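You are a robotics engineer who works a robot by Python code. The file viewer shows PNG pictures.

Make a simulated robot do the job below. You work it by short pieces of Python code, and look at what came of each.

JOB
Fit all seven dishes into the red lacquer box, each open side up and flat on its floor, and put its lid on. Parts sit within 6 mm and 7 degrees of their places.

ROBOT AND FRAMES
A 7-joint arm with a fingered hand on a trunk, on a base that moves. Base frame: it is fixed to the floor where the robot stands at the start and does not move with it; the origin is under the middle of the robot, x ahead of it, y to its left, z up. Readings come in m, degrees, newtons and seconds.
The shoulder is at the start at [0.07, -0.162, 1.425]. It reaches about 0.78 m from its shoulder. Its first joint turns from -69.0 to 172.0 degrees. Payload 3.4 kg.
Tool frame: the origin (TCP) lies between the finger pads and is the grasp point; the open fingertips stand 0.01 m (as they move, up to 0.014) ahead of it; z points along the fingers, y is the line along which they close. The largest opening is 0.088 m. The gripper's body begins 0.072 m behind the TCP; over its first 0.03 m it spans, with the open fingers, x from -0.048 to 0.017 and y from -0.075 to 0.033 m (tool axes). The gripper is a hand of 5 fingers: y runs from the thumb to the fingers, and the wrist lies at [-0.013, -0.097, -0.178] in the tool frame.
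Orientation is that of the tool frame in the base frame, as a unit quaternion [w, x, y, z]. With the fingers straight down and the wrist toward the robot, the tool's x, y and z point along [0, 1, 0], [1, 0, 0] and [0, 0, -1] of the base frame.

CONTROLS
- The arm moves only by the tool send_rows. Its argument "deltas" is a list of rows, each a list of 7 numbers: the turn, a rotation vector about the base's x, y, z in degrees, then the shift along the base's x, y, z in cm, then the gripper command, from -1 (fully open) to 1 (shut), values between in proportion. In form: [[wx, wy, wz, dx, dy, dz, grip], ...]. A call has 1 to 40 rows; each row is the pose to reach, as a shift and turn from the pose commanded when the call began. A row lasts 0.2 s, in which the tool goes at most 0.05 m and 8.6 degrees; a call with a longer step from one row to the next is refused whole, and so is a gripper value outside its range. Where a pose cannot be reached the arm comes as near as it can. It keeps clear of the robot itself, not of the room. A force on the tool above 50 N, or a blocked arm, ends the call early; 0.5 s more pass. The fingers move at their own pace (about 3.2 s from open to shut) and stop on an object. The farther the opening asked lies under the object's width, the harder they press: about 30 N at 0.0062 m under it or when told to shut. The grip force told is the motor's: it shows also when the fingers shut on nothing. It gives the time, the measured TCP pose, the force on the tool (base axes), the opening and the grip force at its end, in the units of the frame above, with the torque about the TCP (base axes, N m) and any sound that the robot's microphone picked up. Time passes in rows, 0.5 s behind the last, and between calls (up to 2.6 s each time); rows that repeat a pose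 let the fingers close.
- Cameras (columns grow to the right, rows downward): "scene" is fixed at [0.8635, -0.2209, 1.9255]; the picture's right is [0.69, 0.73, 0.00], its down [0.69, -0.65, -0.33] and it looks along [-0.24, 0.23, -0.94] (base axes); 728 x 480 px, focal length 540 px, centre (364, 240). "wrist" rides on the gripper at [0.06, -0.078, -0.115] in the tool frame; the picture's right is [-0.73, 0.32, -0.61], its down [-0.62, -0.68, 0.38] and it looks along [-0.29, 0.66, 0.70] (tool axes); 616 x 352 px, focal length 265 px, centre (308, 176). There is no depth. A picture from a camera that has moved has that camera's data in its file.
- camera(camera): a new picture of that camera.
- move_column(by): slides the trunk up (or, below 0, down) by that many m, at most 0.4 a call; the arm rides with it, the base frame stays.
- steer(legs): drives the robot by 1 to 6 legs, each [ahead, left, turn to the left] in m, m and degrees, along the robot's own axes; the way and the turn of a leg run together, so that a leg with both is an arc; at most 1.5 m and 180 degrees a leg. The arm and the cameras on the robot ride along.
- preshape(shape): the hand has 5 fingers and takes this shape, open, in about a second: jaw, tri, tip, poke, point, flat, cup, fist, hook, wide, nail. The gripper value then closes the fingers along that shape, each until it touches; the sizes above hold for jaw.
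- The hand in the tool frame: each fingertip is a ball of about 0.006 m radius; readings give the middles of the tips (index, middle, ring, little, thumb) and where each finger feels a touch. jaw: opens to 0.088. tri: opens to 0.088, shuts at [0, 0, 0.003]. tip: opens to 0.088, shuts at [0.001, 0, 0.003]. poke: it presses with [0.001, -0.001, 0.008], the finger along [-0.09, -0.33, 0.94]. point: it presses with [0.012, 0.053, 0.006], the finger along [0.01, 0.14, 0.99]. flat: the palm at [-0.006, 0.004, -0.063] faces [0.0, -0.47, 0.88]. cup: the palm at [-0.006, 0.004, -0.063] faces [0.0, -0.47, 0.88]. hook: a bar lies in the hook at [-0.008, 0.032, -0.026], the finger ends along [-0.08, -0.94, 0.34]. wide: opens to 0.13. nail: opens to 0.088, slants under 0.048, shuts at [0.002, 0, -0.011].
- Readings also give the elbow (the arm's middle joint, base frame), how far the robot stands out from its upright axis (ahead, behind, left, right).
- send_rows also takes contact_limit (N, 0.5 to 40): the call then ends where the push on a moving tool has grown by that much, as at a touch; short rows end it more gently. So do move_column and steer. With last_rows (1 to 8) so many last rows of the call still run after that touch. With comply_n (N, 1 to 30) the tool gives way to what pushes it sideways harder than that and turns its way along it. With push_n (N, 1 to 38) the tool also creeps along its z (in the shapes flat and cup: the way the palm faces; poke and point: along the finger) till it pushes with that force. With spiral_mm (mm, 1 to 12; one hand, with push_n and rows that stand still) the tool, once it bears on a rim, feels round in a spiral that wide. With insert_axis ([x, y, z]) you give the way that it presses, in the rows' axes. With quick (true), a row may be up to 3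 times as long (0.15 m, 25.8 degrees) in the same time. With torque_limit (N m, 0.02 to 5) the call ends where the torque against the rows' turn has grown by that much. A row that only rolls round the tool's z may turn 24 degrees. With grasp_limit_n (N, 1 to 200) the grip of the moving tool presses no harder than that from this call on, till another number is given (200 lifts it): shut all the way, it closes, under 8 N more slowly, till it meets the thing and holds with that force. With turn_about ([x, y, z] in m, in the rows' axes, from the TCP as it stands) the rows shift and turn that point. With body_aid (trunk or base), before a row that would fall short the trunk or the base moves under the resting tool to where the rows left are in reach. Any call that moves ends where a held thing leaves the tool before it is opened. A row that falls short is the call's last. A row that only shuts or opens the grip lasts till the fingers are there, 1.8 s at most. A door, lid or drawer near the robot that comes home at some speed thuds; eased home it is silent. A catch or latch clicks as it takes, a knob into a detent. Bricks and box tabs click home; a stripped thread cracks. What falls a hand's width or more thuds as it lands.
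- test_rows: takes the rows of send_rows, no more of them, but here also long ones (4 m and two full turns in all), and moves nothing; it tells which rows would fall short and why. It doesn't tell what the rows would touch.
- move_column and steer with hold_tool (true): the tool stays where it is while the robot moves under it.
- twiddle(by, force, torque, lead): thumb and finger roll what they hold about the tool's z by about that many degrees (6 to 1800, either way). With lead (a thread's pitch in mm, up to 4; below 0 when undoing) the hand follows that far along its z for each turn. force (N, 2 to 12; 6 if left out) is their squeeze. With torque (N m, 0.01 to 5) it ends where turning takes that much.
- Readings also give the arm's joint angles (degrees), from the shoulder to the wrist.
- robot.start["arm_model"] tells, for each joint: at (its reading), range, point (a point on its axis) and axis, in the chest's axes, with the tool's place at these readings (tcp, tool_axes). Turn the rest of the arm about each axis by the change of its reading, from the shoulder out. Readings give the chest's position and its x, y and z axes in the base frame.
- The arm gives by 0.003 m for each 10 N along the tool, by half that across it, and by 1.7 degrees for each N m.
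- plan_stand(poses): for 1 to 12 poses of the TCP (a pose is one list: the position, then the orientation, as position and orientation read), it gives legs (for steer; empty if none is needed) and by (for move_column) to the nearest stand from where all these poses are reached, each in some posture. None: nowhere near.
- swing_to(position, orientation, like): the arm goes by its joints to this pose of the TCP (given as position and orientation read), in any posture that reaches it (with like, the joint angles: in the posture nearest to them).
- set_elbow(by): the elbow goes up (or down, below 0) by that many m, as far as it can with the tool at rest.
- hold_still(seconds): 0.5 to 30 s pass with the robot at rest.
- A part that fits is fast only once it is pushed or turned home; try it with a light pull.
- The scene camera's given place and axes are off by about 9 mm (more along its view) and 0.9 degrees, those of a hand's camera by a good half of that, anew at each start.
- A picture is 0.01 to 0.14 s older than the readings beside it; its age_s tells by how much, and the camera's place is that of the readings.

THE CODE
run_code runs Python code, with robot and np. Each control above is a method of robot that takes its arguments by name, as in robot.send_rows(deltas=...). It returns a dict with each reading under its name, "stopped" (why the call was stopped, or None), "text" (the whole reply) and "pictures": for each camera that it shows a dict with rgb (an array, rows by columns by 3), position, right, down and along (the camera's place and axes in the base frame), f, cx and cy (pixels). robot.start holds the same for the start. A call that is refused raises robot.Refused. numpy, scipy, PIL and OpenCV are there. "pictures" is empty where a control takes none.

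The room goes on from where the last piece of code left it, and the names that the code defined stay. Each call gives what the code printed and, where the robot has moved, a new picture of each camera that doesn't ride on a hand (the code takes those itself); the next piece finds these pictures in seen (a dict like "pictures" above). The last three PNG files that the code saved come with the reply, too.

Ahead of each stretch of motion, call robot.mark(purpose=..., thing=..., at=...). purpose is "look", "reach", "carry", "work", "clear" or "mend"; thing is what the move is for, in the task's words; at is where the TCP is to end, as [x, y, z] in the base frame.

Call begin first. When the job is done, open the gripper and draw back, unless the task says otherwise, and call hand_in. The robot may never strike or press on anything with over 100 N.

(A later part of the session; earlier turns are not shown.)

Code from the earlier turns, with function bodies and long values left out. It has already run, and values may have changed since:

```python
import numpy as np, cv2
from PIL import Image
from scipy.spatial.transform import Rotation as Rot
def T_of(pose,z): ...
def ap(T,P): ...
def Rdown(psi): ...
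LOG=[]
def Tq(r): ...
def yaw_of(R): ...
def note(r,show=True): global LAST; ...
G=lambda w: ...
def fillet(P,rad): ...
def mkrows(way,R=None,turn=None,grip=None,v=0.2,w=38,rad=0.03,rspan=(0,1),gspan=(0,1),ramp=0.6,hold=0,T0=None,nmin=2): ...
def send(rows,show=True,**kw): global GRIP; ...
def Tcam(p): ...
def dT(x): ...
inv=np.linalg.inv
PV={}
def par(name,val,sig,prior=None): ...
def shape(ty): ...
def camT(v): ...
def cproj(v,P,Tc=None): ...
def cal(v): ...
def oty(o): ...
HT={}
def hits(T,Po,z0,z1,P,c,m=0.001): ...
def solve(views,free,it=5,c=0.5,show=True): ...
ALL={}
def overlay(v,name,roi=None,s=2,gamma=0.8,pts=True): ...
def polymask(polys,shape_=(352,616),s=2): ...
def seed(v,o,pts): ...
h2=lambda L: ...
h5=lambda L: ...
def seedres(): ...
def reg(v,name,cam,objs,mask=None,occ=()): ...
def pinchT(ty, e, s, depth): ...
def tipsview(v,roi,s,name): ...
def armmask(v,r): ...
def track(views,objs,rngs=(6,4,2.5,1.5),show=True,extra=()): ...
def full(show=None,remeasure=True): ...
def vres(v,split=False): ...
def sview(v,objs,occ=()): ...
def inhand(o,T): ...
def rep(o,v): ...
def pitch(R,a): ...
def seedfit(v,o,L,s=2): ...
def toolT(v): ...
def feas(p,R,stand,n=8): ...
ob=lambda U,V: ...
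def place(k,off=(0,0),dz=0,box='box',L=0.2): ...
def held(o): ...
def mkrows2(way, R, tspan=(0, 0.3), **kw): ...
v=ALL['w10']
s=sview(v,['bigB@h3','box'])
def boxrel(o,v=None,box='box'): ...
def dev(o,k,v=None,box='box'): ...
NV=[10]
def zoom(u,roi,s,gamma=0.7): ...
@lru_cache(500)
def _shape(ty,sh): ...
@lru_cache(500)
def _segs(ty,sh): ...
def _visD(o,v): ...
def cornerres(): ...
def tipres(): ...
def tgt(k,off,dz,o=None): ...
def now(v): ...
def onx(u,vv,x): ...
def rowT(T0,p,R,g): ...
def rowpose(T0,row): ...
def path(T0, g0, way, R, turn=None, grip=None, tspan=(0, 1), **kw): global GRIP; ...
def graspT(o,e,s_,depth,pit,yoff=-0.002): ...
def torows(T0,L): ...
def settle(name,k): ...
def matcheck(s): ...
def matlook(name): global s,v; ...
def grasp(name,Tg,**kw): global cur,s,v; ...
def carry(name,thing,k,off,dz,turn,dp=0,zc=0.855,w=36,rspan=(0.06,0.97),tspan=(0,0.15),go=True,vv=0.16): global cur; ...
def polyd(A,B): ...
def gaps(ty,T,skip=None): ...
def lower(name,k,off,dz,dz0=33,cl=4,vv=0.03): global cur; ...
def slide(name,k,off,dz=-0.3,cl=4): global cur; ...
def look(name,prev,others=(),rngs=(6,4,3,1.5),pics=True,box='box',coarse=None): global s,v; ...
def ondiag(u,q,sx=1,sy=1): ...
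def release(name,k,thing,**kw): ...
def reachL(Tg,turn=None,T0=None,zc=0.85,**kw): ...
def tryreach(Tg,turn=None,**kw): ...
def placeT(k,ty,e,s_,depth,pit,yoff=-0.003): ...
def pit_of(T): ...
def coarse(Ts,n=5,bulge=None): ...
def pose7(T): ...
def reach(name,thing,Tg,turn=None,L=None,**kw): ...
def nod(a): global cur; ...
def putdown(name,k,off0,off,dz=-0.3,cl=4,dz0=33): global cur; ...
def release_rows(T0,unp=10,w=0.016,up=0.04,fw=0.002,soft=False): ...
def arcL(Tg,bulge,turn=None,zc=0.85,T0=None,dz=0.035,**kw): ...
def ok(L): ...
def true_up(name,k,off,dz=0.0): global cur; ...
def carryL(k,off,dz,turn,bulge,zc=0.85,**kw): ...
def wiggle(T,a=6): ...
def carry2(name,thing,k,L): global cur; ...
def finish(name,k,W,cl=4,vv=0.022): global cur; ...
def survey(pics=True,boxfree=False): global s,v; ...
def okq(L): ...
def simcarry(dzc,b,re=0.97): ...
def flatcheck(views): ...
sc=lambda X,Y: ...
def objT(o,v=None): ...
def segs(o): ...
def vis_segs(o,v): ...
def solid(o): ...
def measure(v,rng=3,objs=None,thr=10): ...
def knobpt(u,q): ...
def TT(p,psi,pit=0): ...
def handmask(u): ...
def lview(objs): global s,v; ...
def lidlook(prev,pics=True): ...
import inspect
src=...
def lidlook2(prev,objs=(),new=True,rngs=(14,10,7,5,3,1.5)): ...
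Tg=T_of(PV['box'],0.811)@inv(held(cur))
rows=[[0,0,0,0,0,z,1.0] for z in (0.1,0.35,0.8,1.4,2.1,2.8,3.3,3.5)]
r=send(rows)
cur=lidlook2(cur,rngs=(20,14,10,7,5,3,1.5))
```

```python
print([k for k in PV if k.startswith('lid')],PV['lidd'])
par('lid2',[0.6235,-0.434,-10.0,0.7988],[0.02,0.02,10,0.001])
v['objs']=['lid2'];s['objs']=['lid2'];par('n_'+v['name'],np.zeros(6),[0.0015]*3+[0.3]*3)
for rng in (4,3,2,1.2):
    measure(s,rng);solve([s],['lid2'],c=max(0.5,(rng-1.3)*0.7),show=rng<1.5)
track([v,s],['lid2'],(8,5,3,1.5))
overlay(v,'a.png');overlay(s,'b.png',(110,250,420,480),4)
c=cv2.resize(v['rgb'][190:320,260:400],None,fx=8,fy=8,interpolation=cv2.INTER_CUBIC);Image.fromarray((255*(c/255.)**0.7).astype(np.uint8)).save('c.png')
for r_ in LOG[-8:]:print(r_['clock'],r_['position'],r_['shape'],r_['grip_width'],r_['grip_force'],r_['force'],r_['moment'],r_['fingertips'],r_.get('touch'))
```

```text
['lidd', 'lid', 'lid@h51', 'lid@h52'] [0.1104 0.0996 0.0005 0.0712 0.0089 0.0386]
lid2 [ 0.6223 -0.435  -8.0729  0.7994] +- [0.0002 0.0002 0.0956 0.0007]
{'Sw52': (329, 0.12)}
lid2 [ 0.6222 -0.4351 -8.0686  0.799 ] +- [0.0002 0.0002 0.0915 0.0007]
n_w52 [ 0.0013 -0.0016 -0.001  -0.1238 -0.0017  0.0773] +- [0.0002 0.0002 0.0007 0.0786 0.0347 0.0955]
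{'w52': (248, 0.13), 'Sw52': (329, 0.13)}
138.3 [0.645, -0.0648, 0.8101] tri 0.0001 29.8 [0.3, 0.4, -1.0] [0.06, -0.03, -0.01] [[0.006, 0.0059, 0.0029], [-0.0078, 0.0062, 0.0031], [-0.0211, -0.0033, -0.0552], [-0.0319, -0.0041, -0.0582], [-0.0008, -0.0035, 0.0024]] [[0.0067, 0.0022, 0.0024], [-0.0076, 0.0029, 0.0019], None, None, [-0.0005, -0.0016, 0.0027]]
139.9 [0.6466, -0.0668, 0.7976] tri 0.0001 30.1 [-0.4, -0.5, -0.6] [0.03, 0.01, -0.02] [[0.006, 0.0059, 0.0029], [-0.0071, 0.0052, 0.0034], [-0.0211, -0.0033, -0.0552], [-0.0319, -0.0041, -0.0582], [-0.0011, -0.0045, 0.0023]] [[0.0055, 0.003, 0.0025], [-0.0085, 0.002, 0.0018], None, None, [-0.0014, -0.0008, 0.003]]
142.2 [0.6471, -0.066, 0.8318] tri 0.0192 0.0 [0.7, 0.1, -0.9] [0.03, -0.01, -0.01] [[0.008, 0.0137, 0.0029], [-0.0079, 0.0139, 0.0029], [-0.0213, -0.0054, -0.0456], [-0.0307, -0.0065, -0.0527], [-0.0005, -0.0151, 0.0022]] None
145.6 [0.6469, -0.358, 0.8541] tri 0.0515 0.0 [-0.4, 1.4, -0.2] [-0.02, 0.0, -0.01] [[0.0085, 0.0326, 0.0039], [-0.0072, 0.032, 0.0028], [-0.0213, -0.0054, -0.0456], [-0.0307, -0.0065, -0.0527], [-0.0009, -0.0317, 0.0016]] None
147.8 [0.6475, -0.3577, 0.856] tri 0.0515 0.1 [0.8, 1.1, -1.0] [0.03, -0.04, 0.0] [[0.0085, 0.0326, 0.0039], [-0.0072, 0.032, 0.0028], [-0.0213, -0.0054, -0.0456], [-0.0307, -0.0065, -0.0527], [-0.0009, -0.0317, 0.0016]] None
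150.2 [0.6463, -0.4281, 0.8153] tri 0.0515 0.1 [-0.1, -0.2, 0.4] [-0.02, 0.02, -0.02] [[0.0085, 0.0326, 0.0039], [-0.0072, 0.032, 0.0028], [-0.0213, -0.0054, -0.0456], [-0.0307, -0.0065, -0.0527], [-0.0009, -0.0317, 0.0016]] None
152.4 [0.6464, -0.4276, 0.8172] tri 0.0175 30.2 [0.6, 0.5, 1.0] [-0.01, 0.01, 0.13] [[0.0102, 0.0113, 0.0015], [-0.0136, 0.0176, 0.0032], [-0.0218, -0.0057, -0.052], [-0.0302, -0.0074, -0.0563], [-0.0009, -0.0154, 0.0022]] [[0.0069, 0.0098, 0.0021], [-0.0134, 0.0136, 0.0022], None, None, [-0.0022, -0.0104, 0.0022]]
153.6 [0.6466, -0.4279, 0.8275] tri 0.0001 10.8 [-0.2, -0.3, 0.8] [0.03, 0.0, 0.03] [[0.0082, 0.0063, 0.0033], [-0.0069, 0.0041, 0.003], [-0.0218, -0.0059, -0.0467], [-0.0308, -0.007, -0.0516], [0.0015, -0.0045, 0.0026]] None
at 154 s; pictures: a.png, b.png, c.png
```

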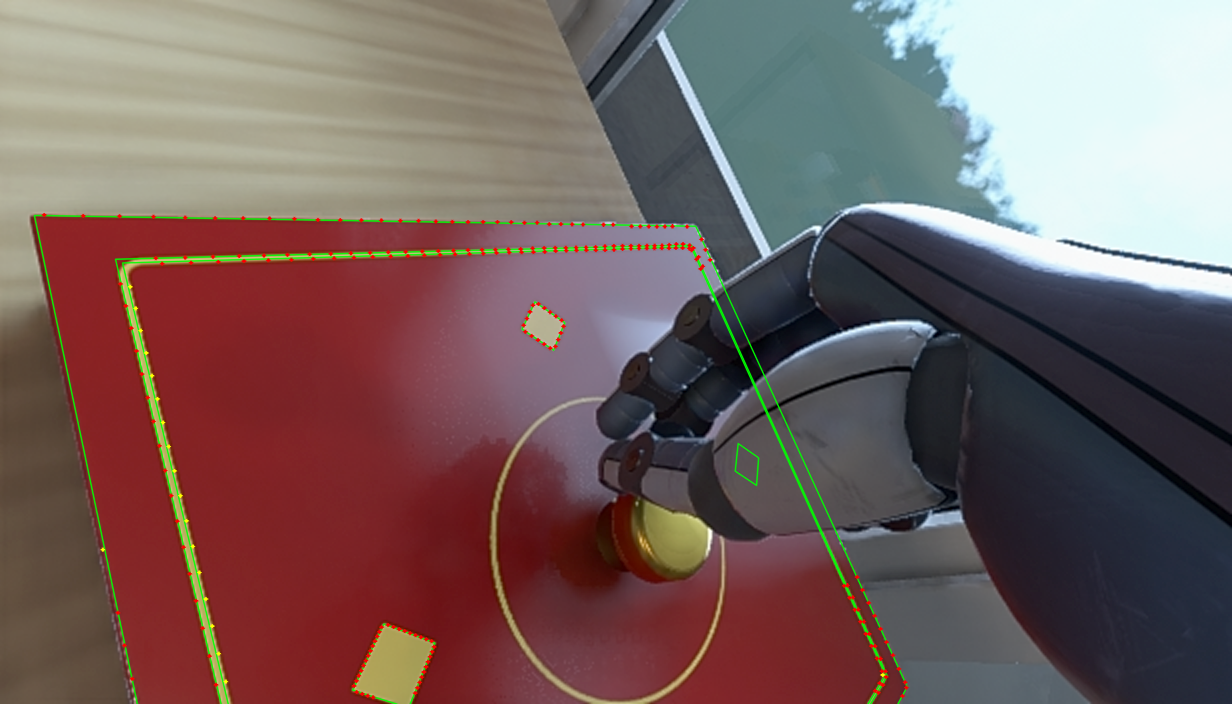

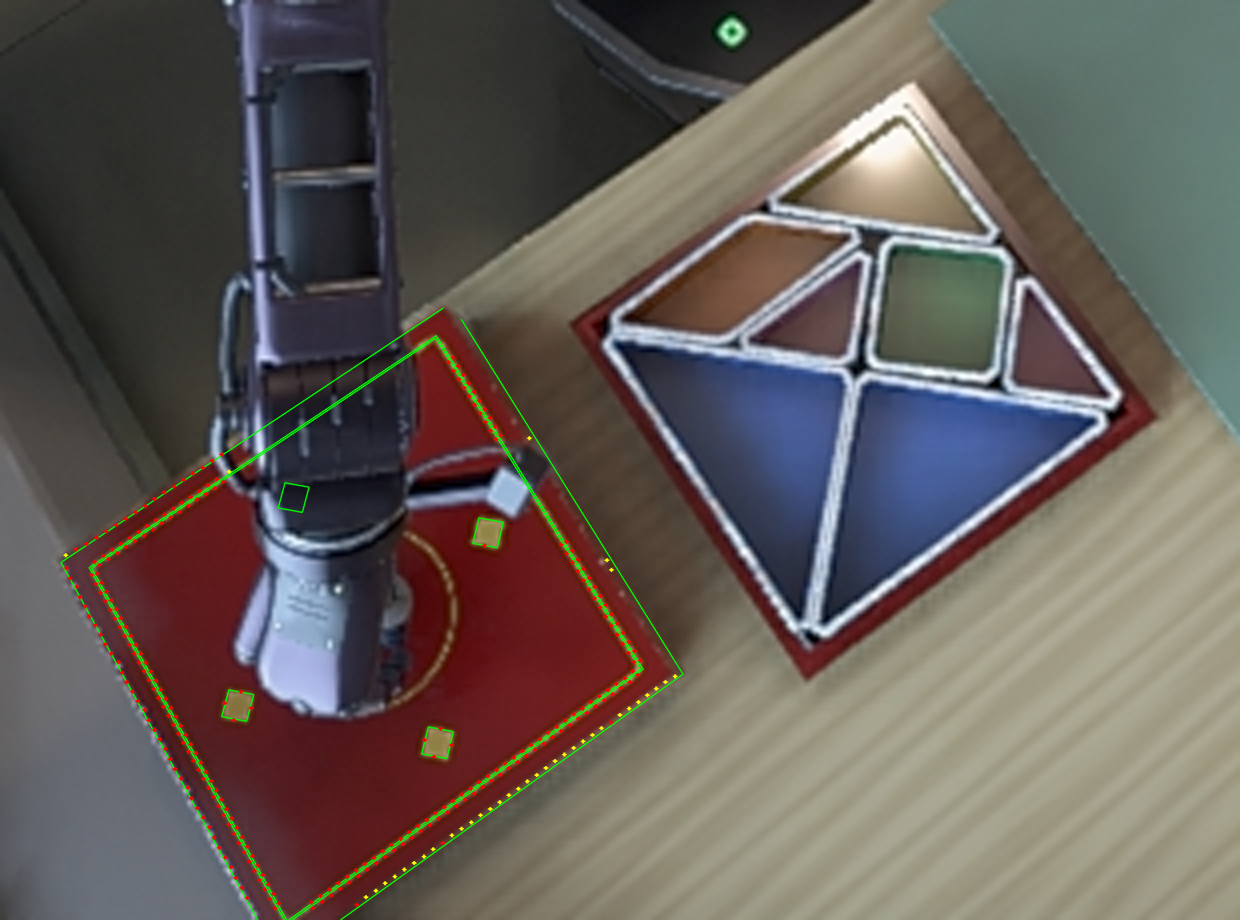

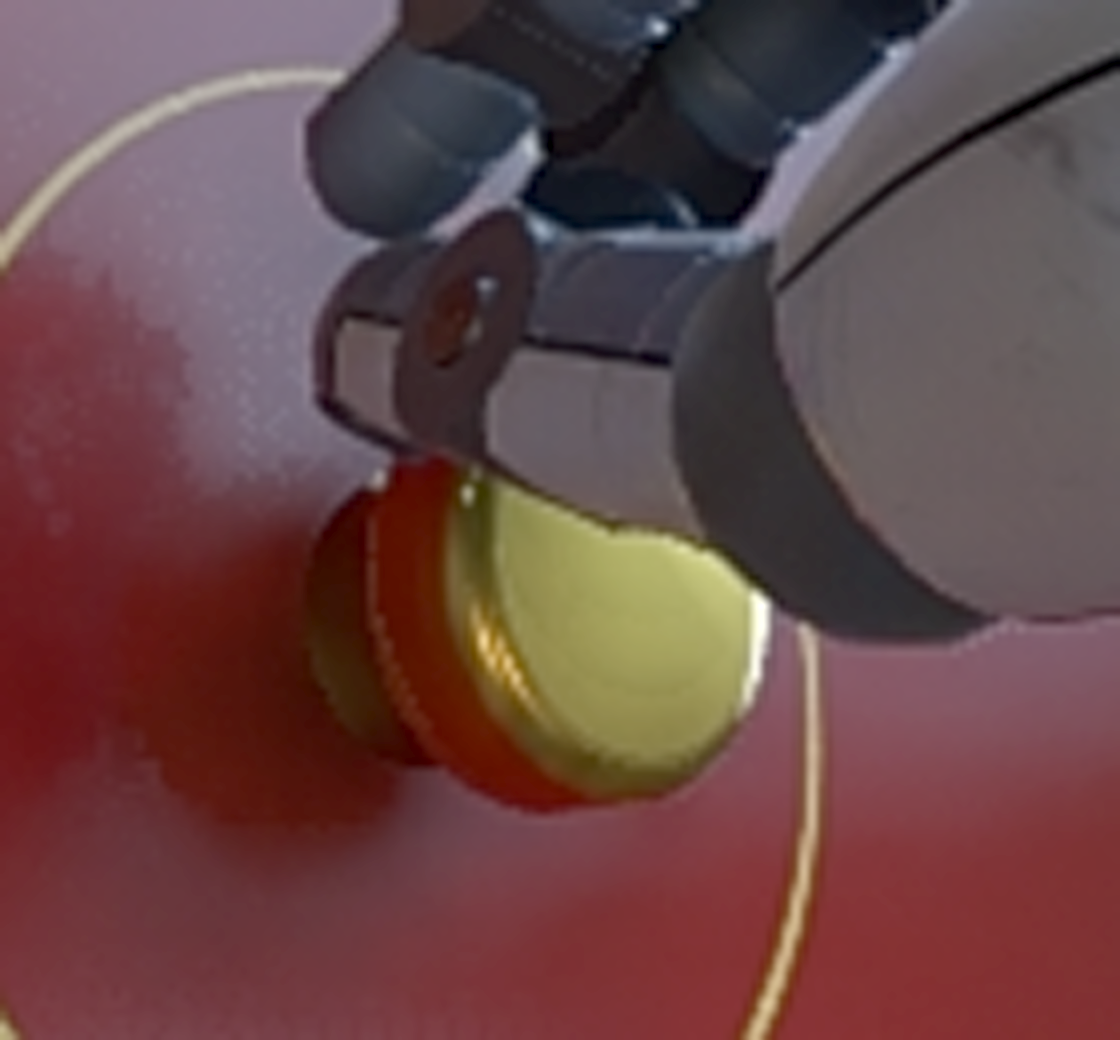

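```python
print([k for k in ALL if k[-2:] in('49','50','51','52')])
def knobov(u,o,circles,S=8,half=45):
    T=objT(o,u);c0=cproj(u,ap(T,[[0,0,0.012]]))[0];x0,y0=(c0-half).astype(int);x0=max(x0,0);y0=max(y0,0)
    c=cv2.resize(u['rgb'][y0:y0+2*half,x0:x0+2*half],None,fx=S,fy=S,interpolation=cv2.INTER_CUBIC);c=np.ascontiguousarray((255*(c/255.)**0.6).astype(np.uint8));c1=c.copy()
    a=np.linspace(0,2*np.pi,60)
    for (r_,z),col in zip(circles,[(0,255,0),(0,255,255),(255,255,255),(0,0,255),(255,0,255)]):
        q=(cproj(u,ap(T,np.c_[r_*np.cos(a),r_*np.sin(a),a*0+z]))-[x0,y0])*S-0.5
        for p_ in q:cv2.circle(c,tuple(map(int,np.round(p_))),1,col,-1)
    return np.hstack([c1,c])
C=[(0.010,0),(0.014,0.012),(0.014,0.020),(0.011,0.0235)]
a=knobov(ALL['w52'],'lid2',C,7);b=knobov(ALL['w51'],'lid@h51',C,7)
Image.fromarray(np.vstack([a,b])).save('a.png')
ims=[]
for n in('w50','w49'):
    if n in ALL and 'lid' in ALL[n]['objs']:
        Image.fromarray(knobov(ALL[n],'lid',C,7)).save('k_%s.png'%n)
```

```text
['w49', 'Sw49', 'w50', 'Sw50', 'w51', 'Sw51', 'w52', 'Sw52']
at 154 s; pictures: a.png, k_w50.png, k_w49.png
```

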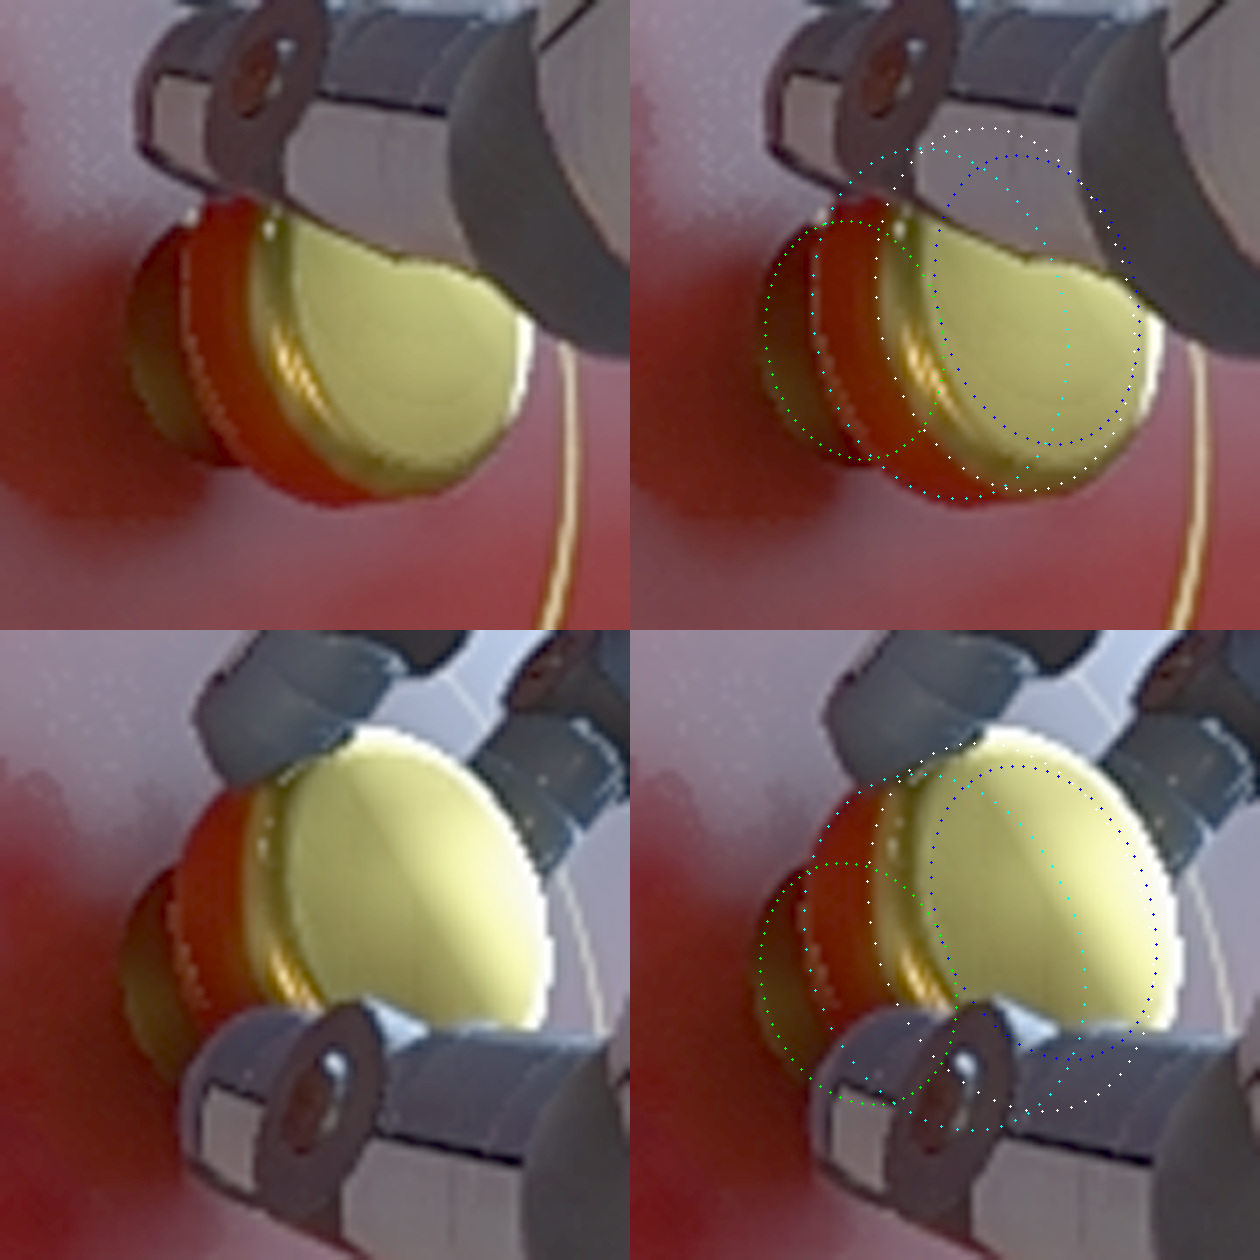

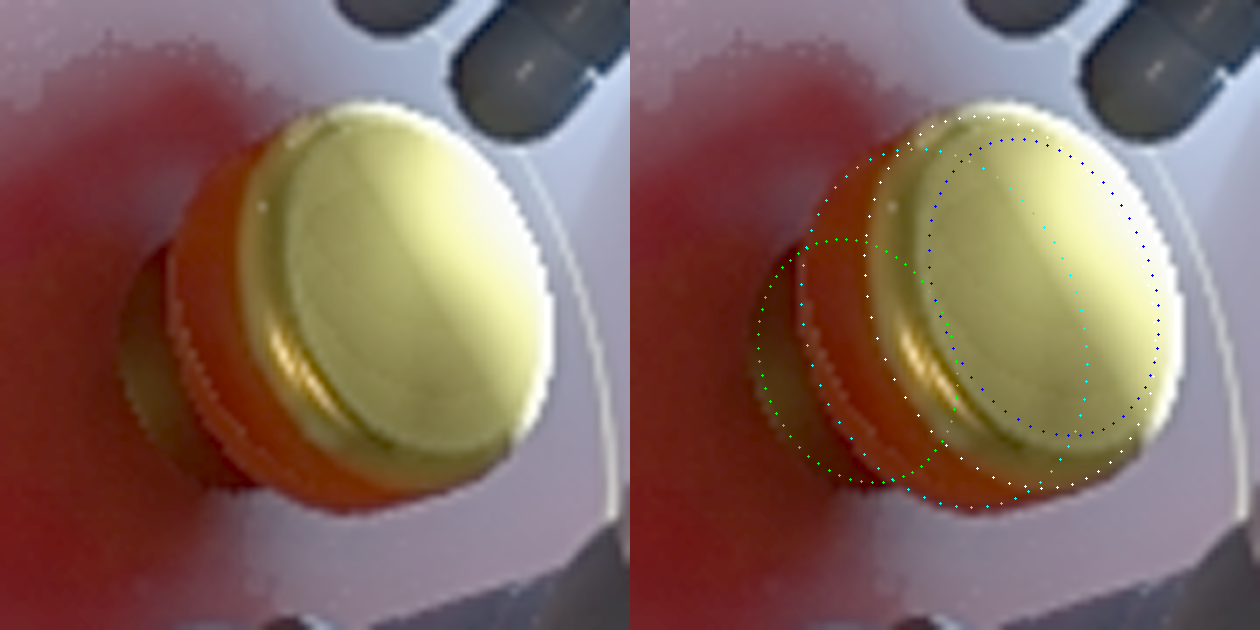

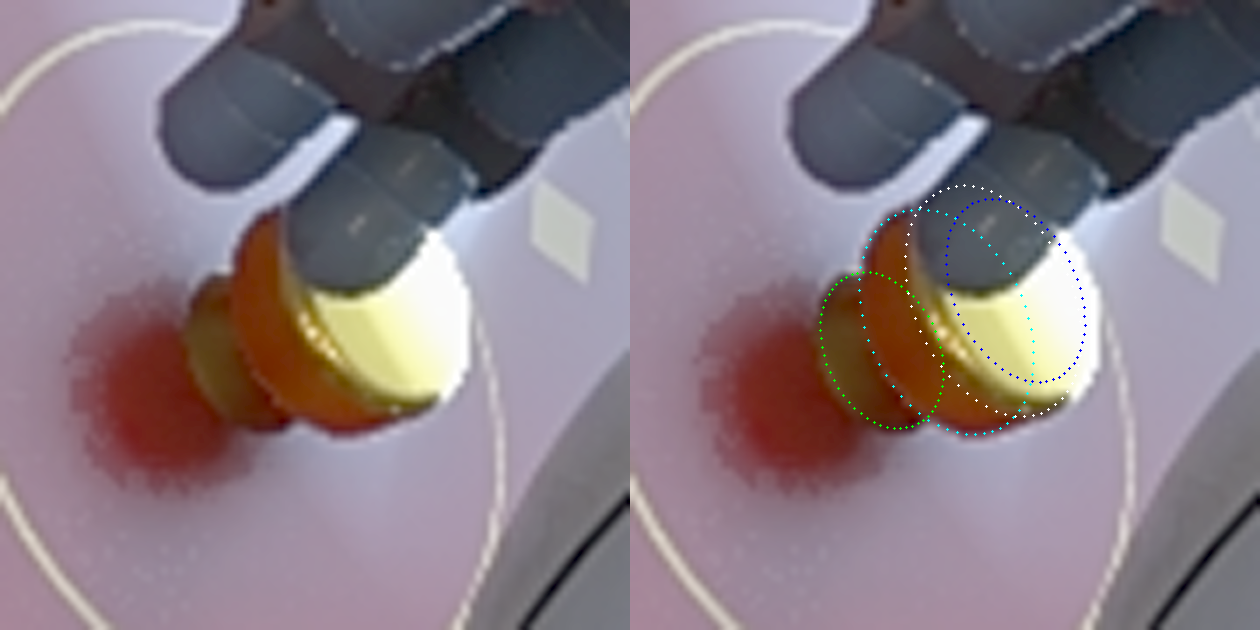

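```python
u=ALL['w50'];print('knob in tool before closing',ap(inv(toolT(u))@objT('lid'),[[0,0,0.017]]),PV['lid'],PV['cw'],PV['kw'])
def tipov(u,S=7,roi=(270,150,380,290),rad=0.006):
    x0,y0,x1,y1=roi
    c=cv2.resize(u['rgb'][y0:y1,x0:x1],None,fx=S,fy=S,interpolation=cv2.INTER_CUBIC);c=np.ascontiguousarray((255*(c/255.)**0.6).astype(np.uint8))
    T=toolT(u);cam=camT(u)[:3,3]
    for i in(0,1,4):
        p=ap(T,[u['tips'][i]])[0];d=p-cam;d/=np.linalg.norm(d);e1=np.cross(d,[0,0,1]);e1/=np.linalg.norm(e1);e2=np.cross(d,e1);a=np.linspace(0,2*np.pi,40)
        q=(cproj(u,p+rad*(np.outer(np.cos(a),e1)+np.outer(np.sin(a),e2)))-[x0,y0])*S-0.5
        for p_ in q:cv2.circle(c,tuple(map(int,np.round(p_))),1,(0,255,0),-1)
    return c
Image.fromarray(np.hstack([tipov(ALL[n],6,(270,140,370,310)) for n in('w50','w51','w52')])).save('a.png')
```

```text
knob in tool before closing [[-0.0004  0.0013  0.0013]] [ 0.6466 -0.4288 -7.4085  0.7996] [-0.0067  0.0017  0.0113 -0.0707 -0.0571 -0.0711] [-0.0014  0.0002]
at 154 s; pictures: a.png
```

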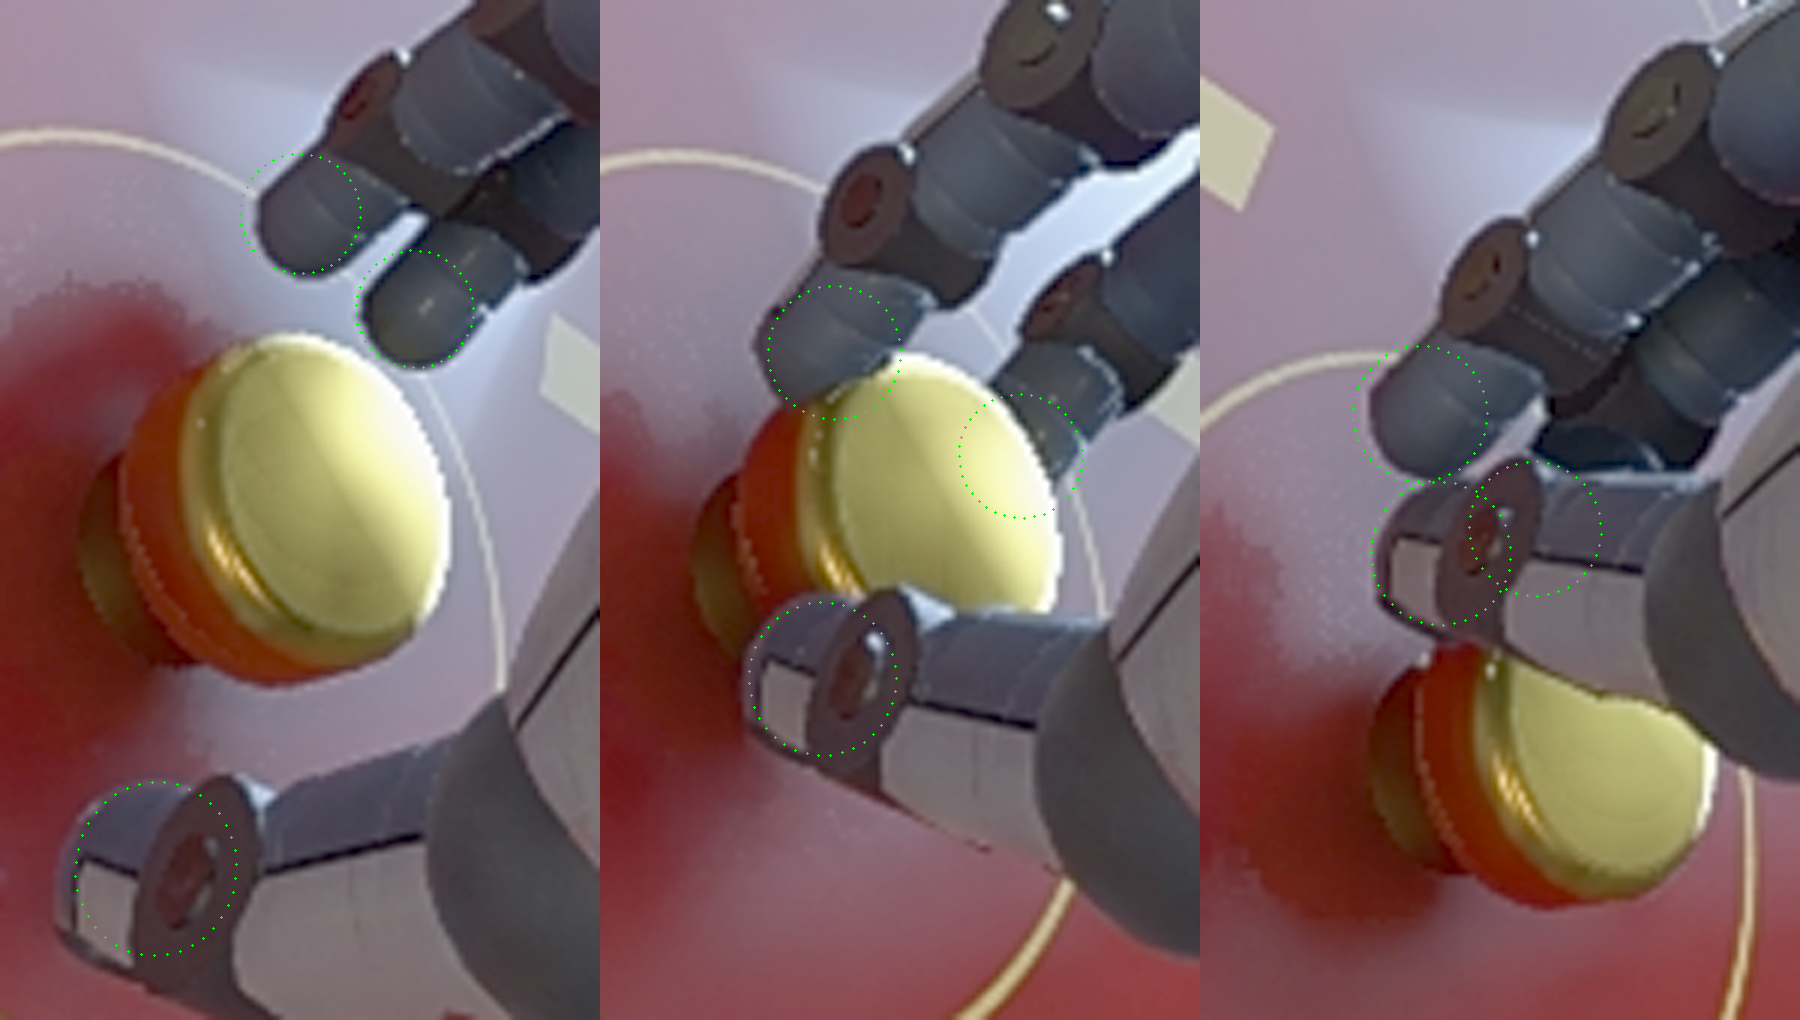

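```python
Tn=now(v);Rg=Rdown(-60);pl=np.array([PV['lid2'][0],PV['lid2'][1],PV['lid2'][3]])
pg=pl-Rg@np.array([0.001,0.001,0.0112]);print(pg,ap(inv(Tn),[pl]))
robot.mark(purpose='mend',thing='lid',at=[round(float(x),4) for x in pg])
p0=Tn[:3,3]
rows=mkrows([p0+[0,0,0.009],np.r_[pg[:2],p0[2]+0.009],pg],Rg,v=0.024,rad=0.008,T0=Tn,ramp=0.3,grip=G(0.046),gspan=(0,0.01))
print(len(rows),robot.test_rows(deltas=rows)['text'][:200]);print(np.round(rows,2))
r=send(rows,contact_limit=5)
lview(['lid2']);par('n_'+v['name'],np.zeros(6),[0.0015]*3+[0.3]*3);track([v,s],['lid2'],(10,6,3,1.5))
print('lid top centre in tool',ap(inv(toolT(v))@objT('lid2'),[[0,0,0.0]]),r['fingertips'],r.get('touch'))
overlay(v,'a.png')
```

```text
[ 0.6208 -0.4348  0.8102] [[-0.0245 -0.005   0.0307]]
14 every row is in reach
fingertips at the last pose, as now bent (base frame): [[0.631, -0.437, 0.806], [0.617, -0.443, 0.806], [0.6, -0.441, 0.856], [0.591, -0.445, 0.861], [0.62, -0.432, 0.806]]
[[-0.    0.    0.    0.    0.    0.16 -0.05]
 [-0.01  0.    0.02 -0.02 -0.01  0.58 -0.05]
 [-0.01  0.    0.03 -0.36 -0.11  0.85 -0.05]
 [-0.02  0.    0.05 -0.81 -0.24  0.9  -0.05]
 [-0.02  0.01  0.06 -1.26 -0.37  0.9  -0.05]
 [-0.03  0.01  0.08 -1.71 -0.51  0.9  -0.05]
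 [-0.03  0.01  0.09 -2.15 -0.63  0.82 -0.05]
 [-0.04  0.01  0.1  -2.45 -0.72  0.49 -0.05]
 [-0.04  0.01  0.12 -2.51 -0.74  0.03 -0.05]
 [-0.05  0.01  0.13 -2.51 -0.74 -0.44 -0.05]
 [-0.05  0.01  0.15 -2.51 -0.74 -0.91 -0.05]
 [-0.06  0.01  0.16 -2.51 -0.74 -1.38 -0.05]
 [-0.06  0.01  0.17 -2.51 -0.74 -1.8  -0.05]
 [-0.06  0.02  0.18 -2.51 -0.74 -1.95 -0.05]]
t 156.7 pos [ 0.6221 -0.436   0.8079] yaw -59.98 z [-0.001  0.004 -1.   ] F [-0.8, 0.7, 0.3] M [0.02, -0.02, -0.01] w 0.0455 gf 0.0 stop None
   q [-50.7, 23.8, 73.5, 43.1, 47.5, -30.7, 24.1] chest z 1.2845 {"joints allow a turn about the tool's z of": [50.0, 0.0]}
lid2 [ 0.6222 -0.4352 -8.0383  0.7989] +- [0.0002 0.0002 0.0829 0.0007]
n_w53 [ 0.0006 -0.0022 -0.0014  0.0707  0.0921  0.1373] +- [0.0002 0.0001 0.0007 0.055  0.0281 0.0857]
{'w53': (275, 0.12), 'Sw53': (338, 0.13)}
lid top centre in tool [[0.0004 0.     0.0112]] [[0.0076, 0.0292, 0.0029], [-0.0071, 0.0285, 0.0029], [-0.0212, -0.0063, -0.0467], [-0.0308, -0.007, -0.0516], [0.0001, -0.0304, 0.003]] None
at 157 s; pictures: scene, a.png
```

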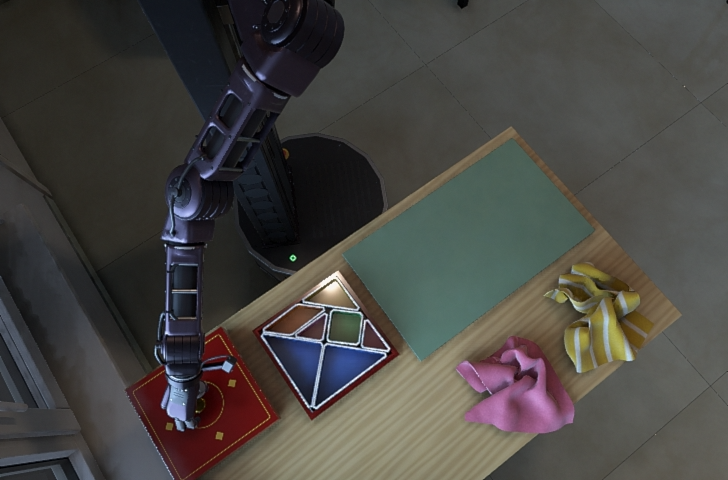

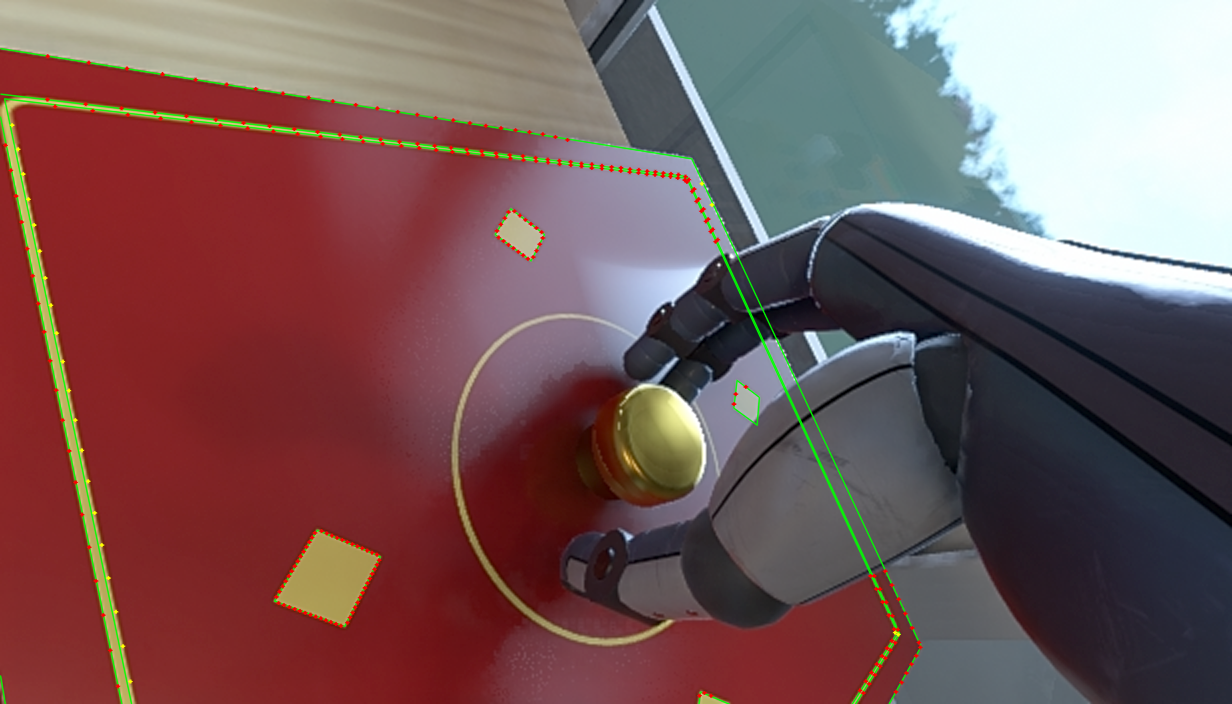

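```python
r=send([[0,0,0,0,0,0,1.0]]*2,grasp_limit_n=7.5);print(r['text'])
HT['lid@h0']=inv(toolT(v))@objT('lid2');par('lid@h0',np.zeros(6),1)
cur=lidlook2('lid@h0');print(held(cur)[:3,3])
overlay(v,'a.png');Image.fromarray(tipov(v,6,(260,140,380,310))).save('b.png')
```

```text
t 159.2 pos [ 0.6217 -0.436   0.8083] yaw -59.98 z [-0.003  0.003 -1.   ] F [0.5, -0.1, 0.9] M [0.02, 0.01, 0.02] w 0.0198 gf 7.4 stop None
   q [-50.9, 23.5, 73.5, 43.7, 47.1, -30.9, 24.6] chest z 1.2845 {'mean force': [-0.08, -0.17, -0.02], 'touch': [[0.0062, 0.0154, -0.0024], [-0.0052, 0.0144, -0.0009], None, None, [0.0015, -0.0125, -0.0019]], "joints allow a turn about the tool's z of": [50.0, 0.0]}
clock: 159.2
position: [0.6217, -0.436, 0.8083]
orientation: [-0.002, 0.966, 0.259, -0.001]
force: [0.5, -0.1, 0.9]
mean force: [-0.08, -0.17, -0.02]
moment: [0.02, 0.01, 0.02]
grip_width: 0.0198
grip_force: 7.4
shape: tri
fingertips: [[0.0074, 0.0169, 0.0032], [-0.0085, 0.0139, 0.0024], [-0.0204, -0.0053, -0.0535], [-0.0314, -0.0056, -0.0581], [0.0006, -0.0167, 0.0018]]
touch: [[0.0062, 0.0154, -0.0024], [-0.0052, 0.0144, -0.0009], -, -, [0.0015, -0.0125, -0.0019]]
joint angles: [-50.9, 23.5, 73.5, 43.7, 47.1, -30.9, 24.6]
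elbow: [0.4191, -0.1663, 1.1056]
joints allow a turn about the tool's z of: [50.0, 0.0]
trunk travel left (down, up): [-0.771, 0.169]
robot x, y, heading: [0.2419, 0.1246, 55.2]
stands out: [0.261, 0.296, 0.261, 0.671]
chest position: [0.2447, 0.1162, 1.2845]
chest axes: [[0.5721, 0.8202, 0.0019], [-0.8202, 0.5721, 0.0027], [0.0011, -0.0031, 1.0]]
lid@h54 [ 0.0013 -0.0009  0.0023 -0.1011 -1.2277 -0.9251] +- [0.     0.     0.     0.0445 0.0362 0.0235]
n_w54 [ 0.0007 -0.0021 -0.0009  0.126  -0.2091  0.1528] +- [0.0003 0.0002 0.001  0.2352 0.2309 0.0868]
{'w54': (282, 0.12), 'Sw54': (346, 0.11)}
lid [ 0.6229 -0.4362  0.801 ] yaw -8.93 tilt [-0.84  0.43] tips [[ 0.0149 -0.0079  0.0054]
 [ 0.0006 -0.0156  0.0064]
 [-0.0114  0.014   0.0074]]
[0.0008 0.0015 0.0089]
at 159 s; pictures: scene, a.png, b.png
```

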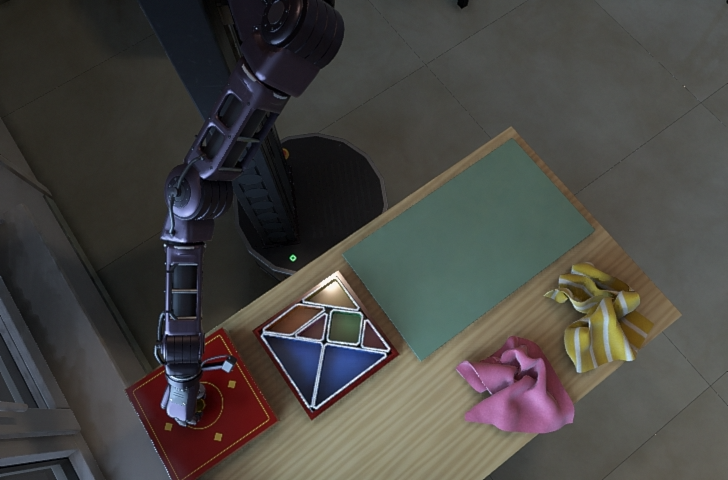

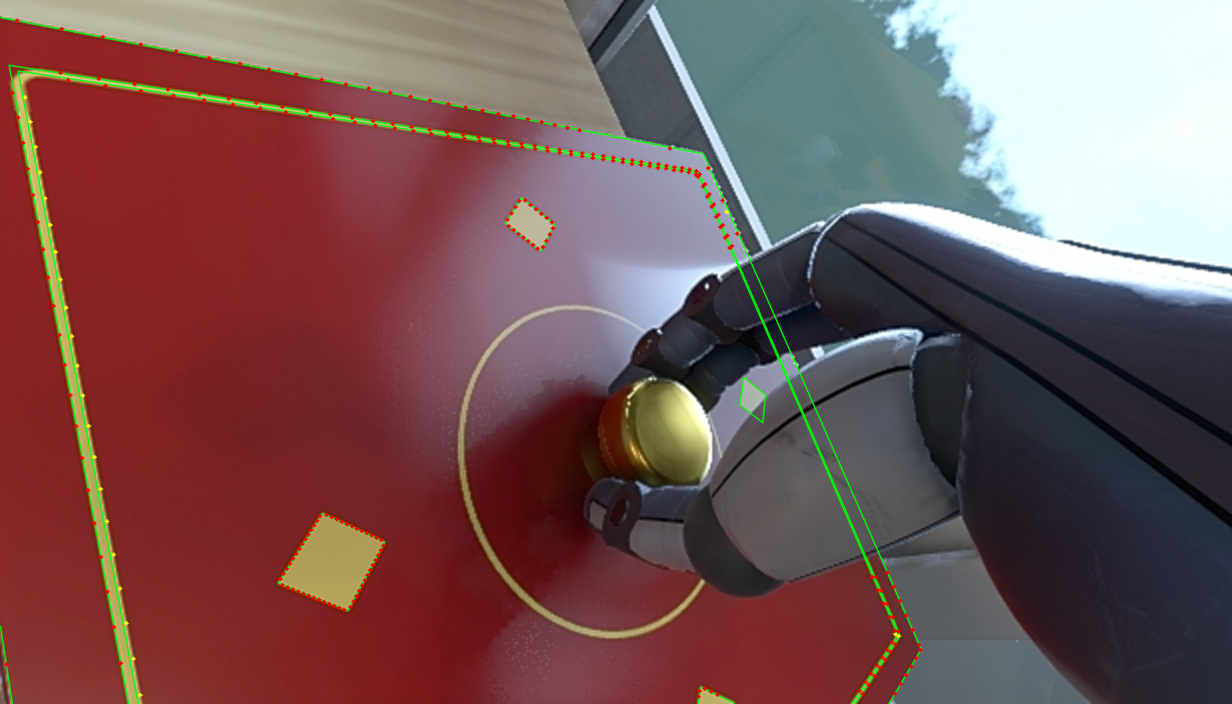

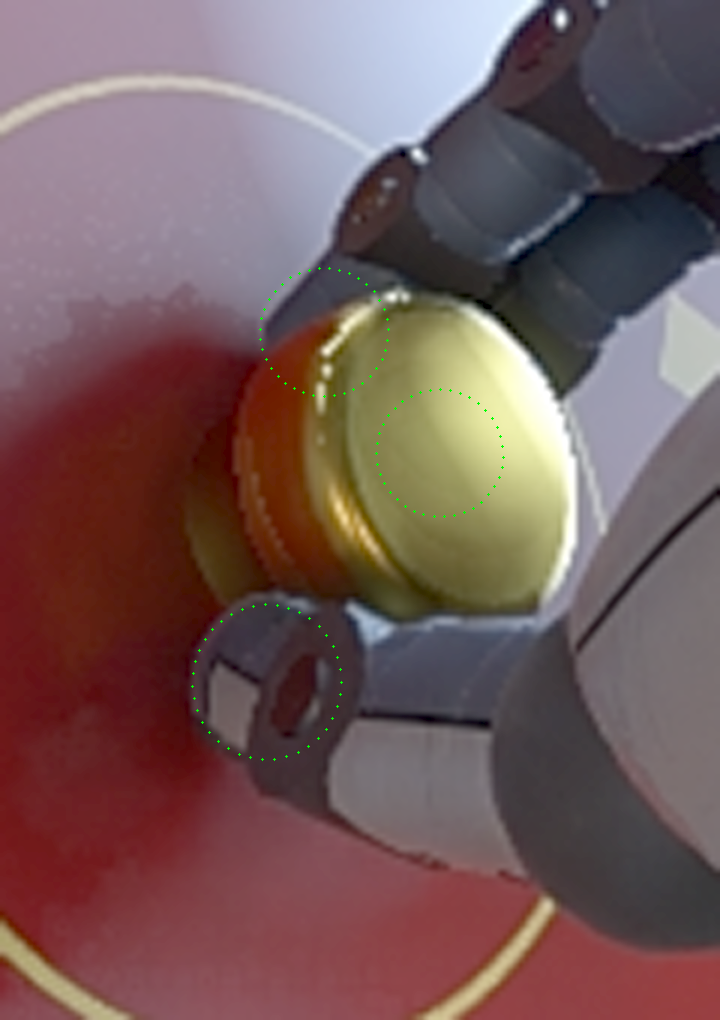

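```python
Tg=T_of(PV['box'],0.811)@inv(held(cur));print(Tg[:3,3],yaw_of(Tg[:3,:3]))
robot.mark(purpose='carry',thing='lid',at=[round(float(x),4) for x in Tg[:3,3]])
H0=held(cur).copy()
rows=[[0,0,0,0.1*z,0.15*z,z,1.0] for z in (0.1,0.35,0.8,1.4,2.0,2.55,2.9,3.0)]
r=send(rows);print(r['fingertips'],r.get('touch'))
cur=lidlook2(cur);D_=inv(H0)@held(cur);print('change in hand',D_[:3,3],Rot.from_matrix(D_[:3,:3]).as_rotvec(degrees=True))
overlay(v,'a.png');overlay(s,'b.png',(110,250,420,480),4)
```

```text
[ 0.6953 -0.1725  0.8199] -58.39929500382212
t 161.8 pos [ 0.6247 -0.4298  0.8401] yaw -59.98 z [-0.003  0.003 -1.   ] F [-0.4, 0.1, -3.4] M [0.03, 0.0, 0.03] w 0.0197 gf 7.3 stop None
   q [-54.7, 19.9, 75.1, 55.8, 42.7, -37.6, 32.0] chest z 1.2845 {'touch': [[0.0058, 0.0149, -0.0027], [-0.0045, 0.0135, 0.0002], None, None, [-0.0002, -0.0128, -0.003]], "joints allow a turn about the tool's z of": [70.0, -10.0]}
[[0.0074, 0.0169, 0.0032], [-0.0085, 0.0139, 0.0024], [-0.0209, -0.0044, -0.0549], [-0.0308, -0.0056, -0.0586], [0.0006, -0.0167, 0.0018]] [[0.0058, 0.0149, -0.0027], [-0.0045, 0.0135, 0.0002], None, None, [-0.0002, -0.0128, -0.003]]
lid@h55 [-0.0002  0.     -0.0001 -0.3094 -0.2405  0.6679] +- [0.     0.     0.     0.0449 0.0369 0.0231]
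n_w55 [ 0.0004 -0.001  -0.0008  0.1474 -0.1164  0.1065] +- [0.0003 0.0002 0.001  0.2321 0.226  0.0848]
{'w55': (286, 0.11), 'Sw55': (343, 0.09)}
lid [ 0.6256 -0.4309  0.8326] yaw -8.29 tilt [-1.13  0.63] tips [[ 0.015  -0.0082  0.0053]
 [ 0.0007 -0.0156  0.0064]
 [-0.011   0.014   0.0076]]
change in hand [-0.0002  0.     -0.0001] [-0.3094 -0.2405  0.6679]
at 162 s; pictures: scene, a.png, b.png
```

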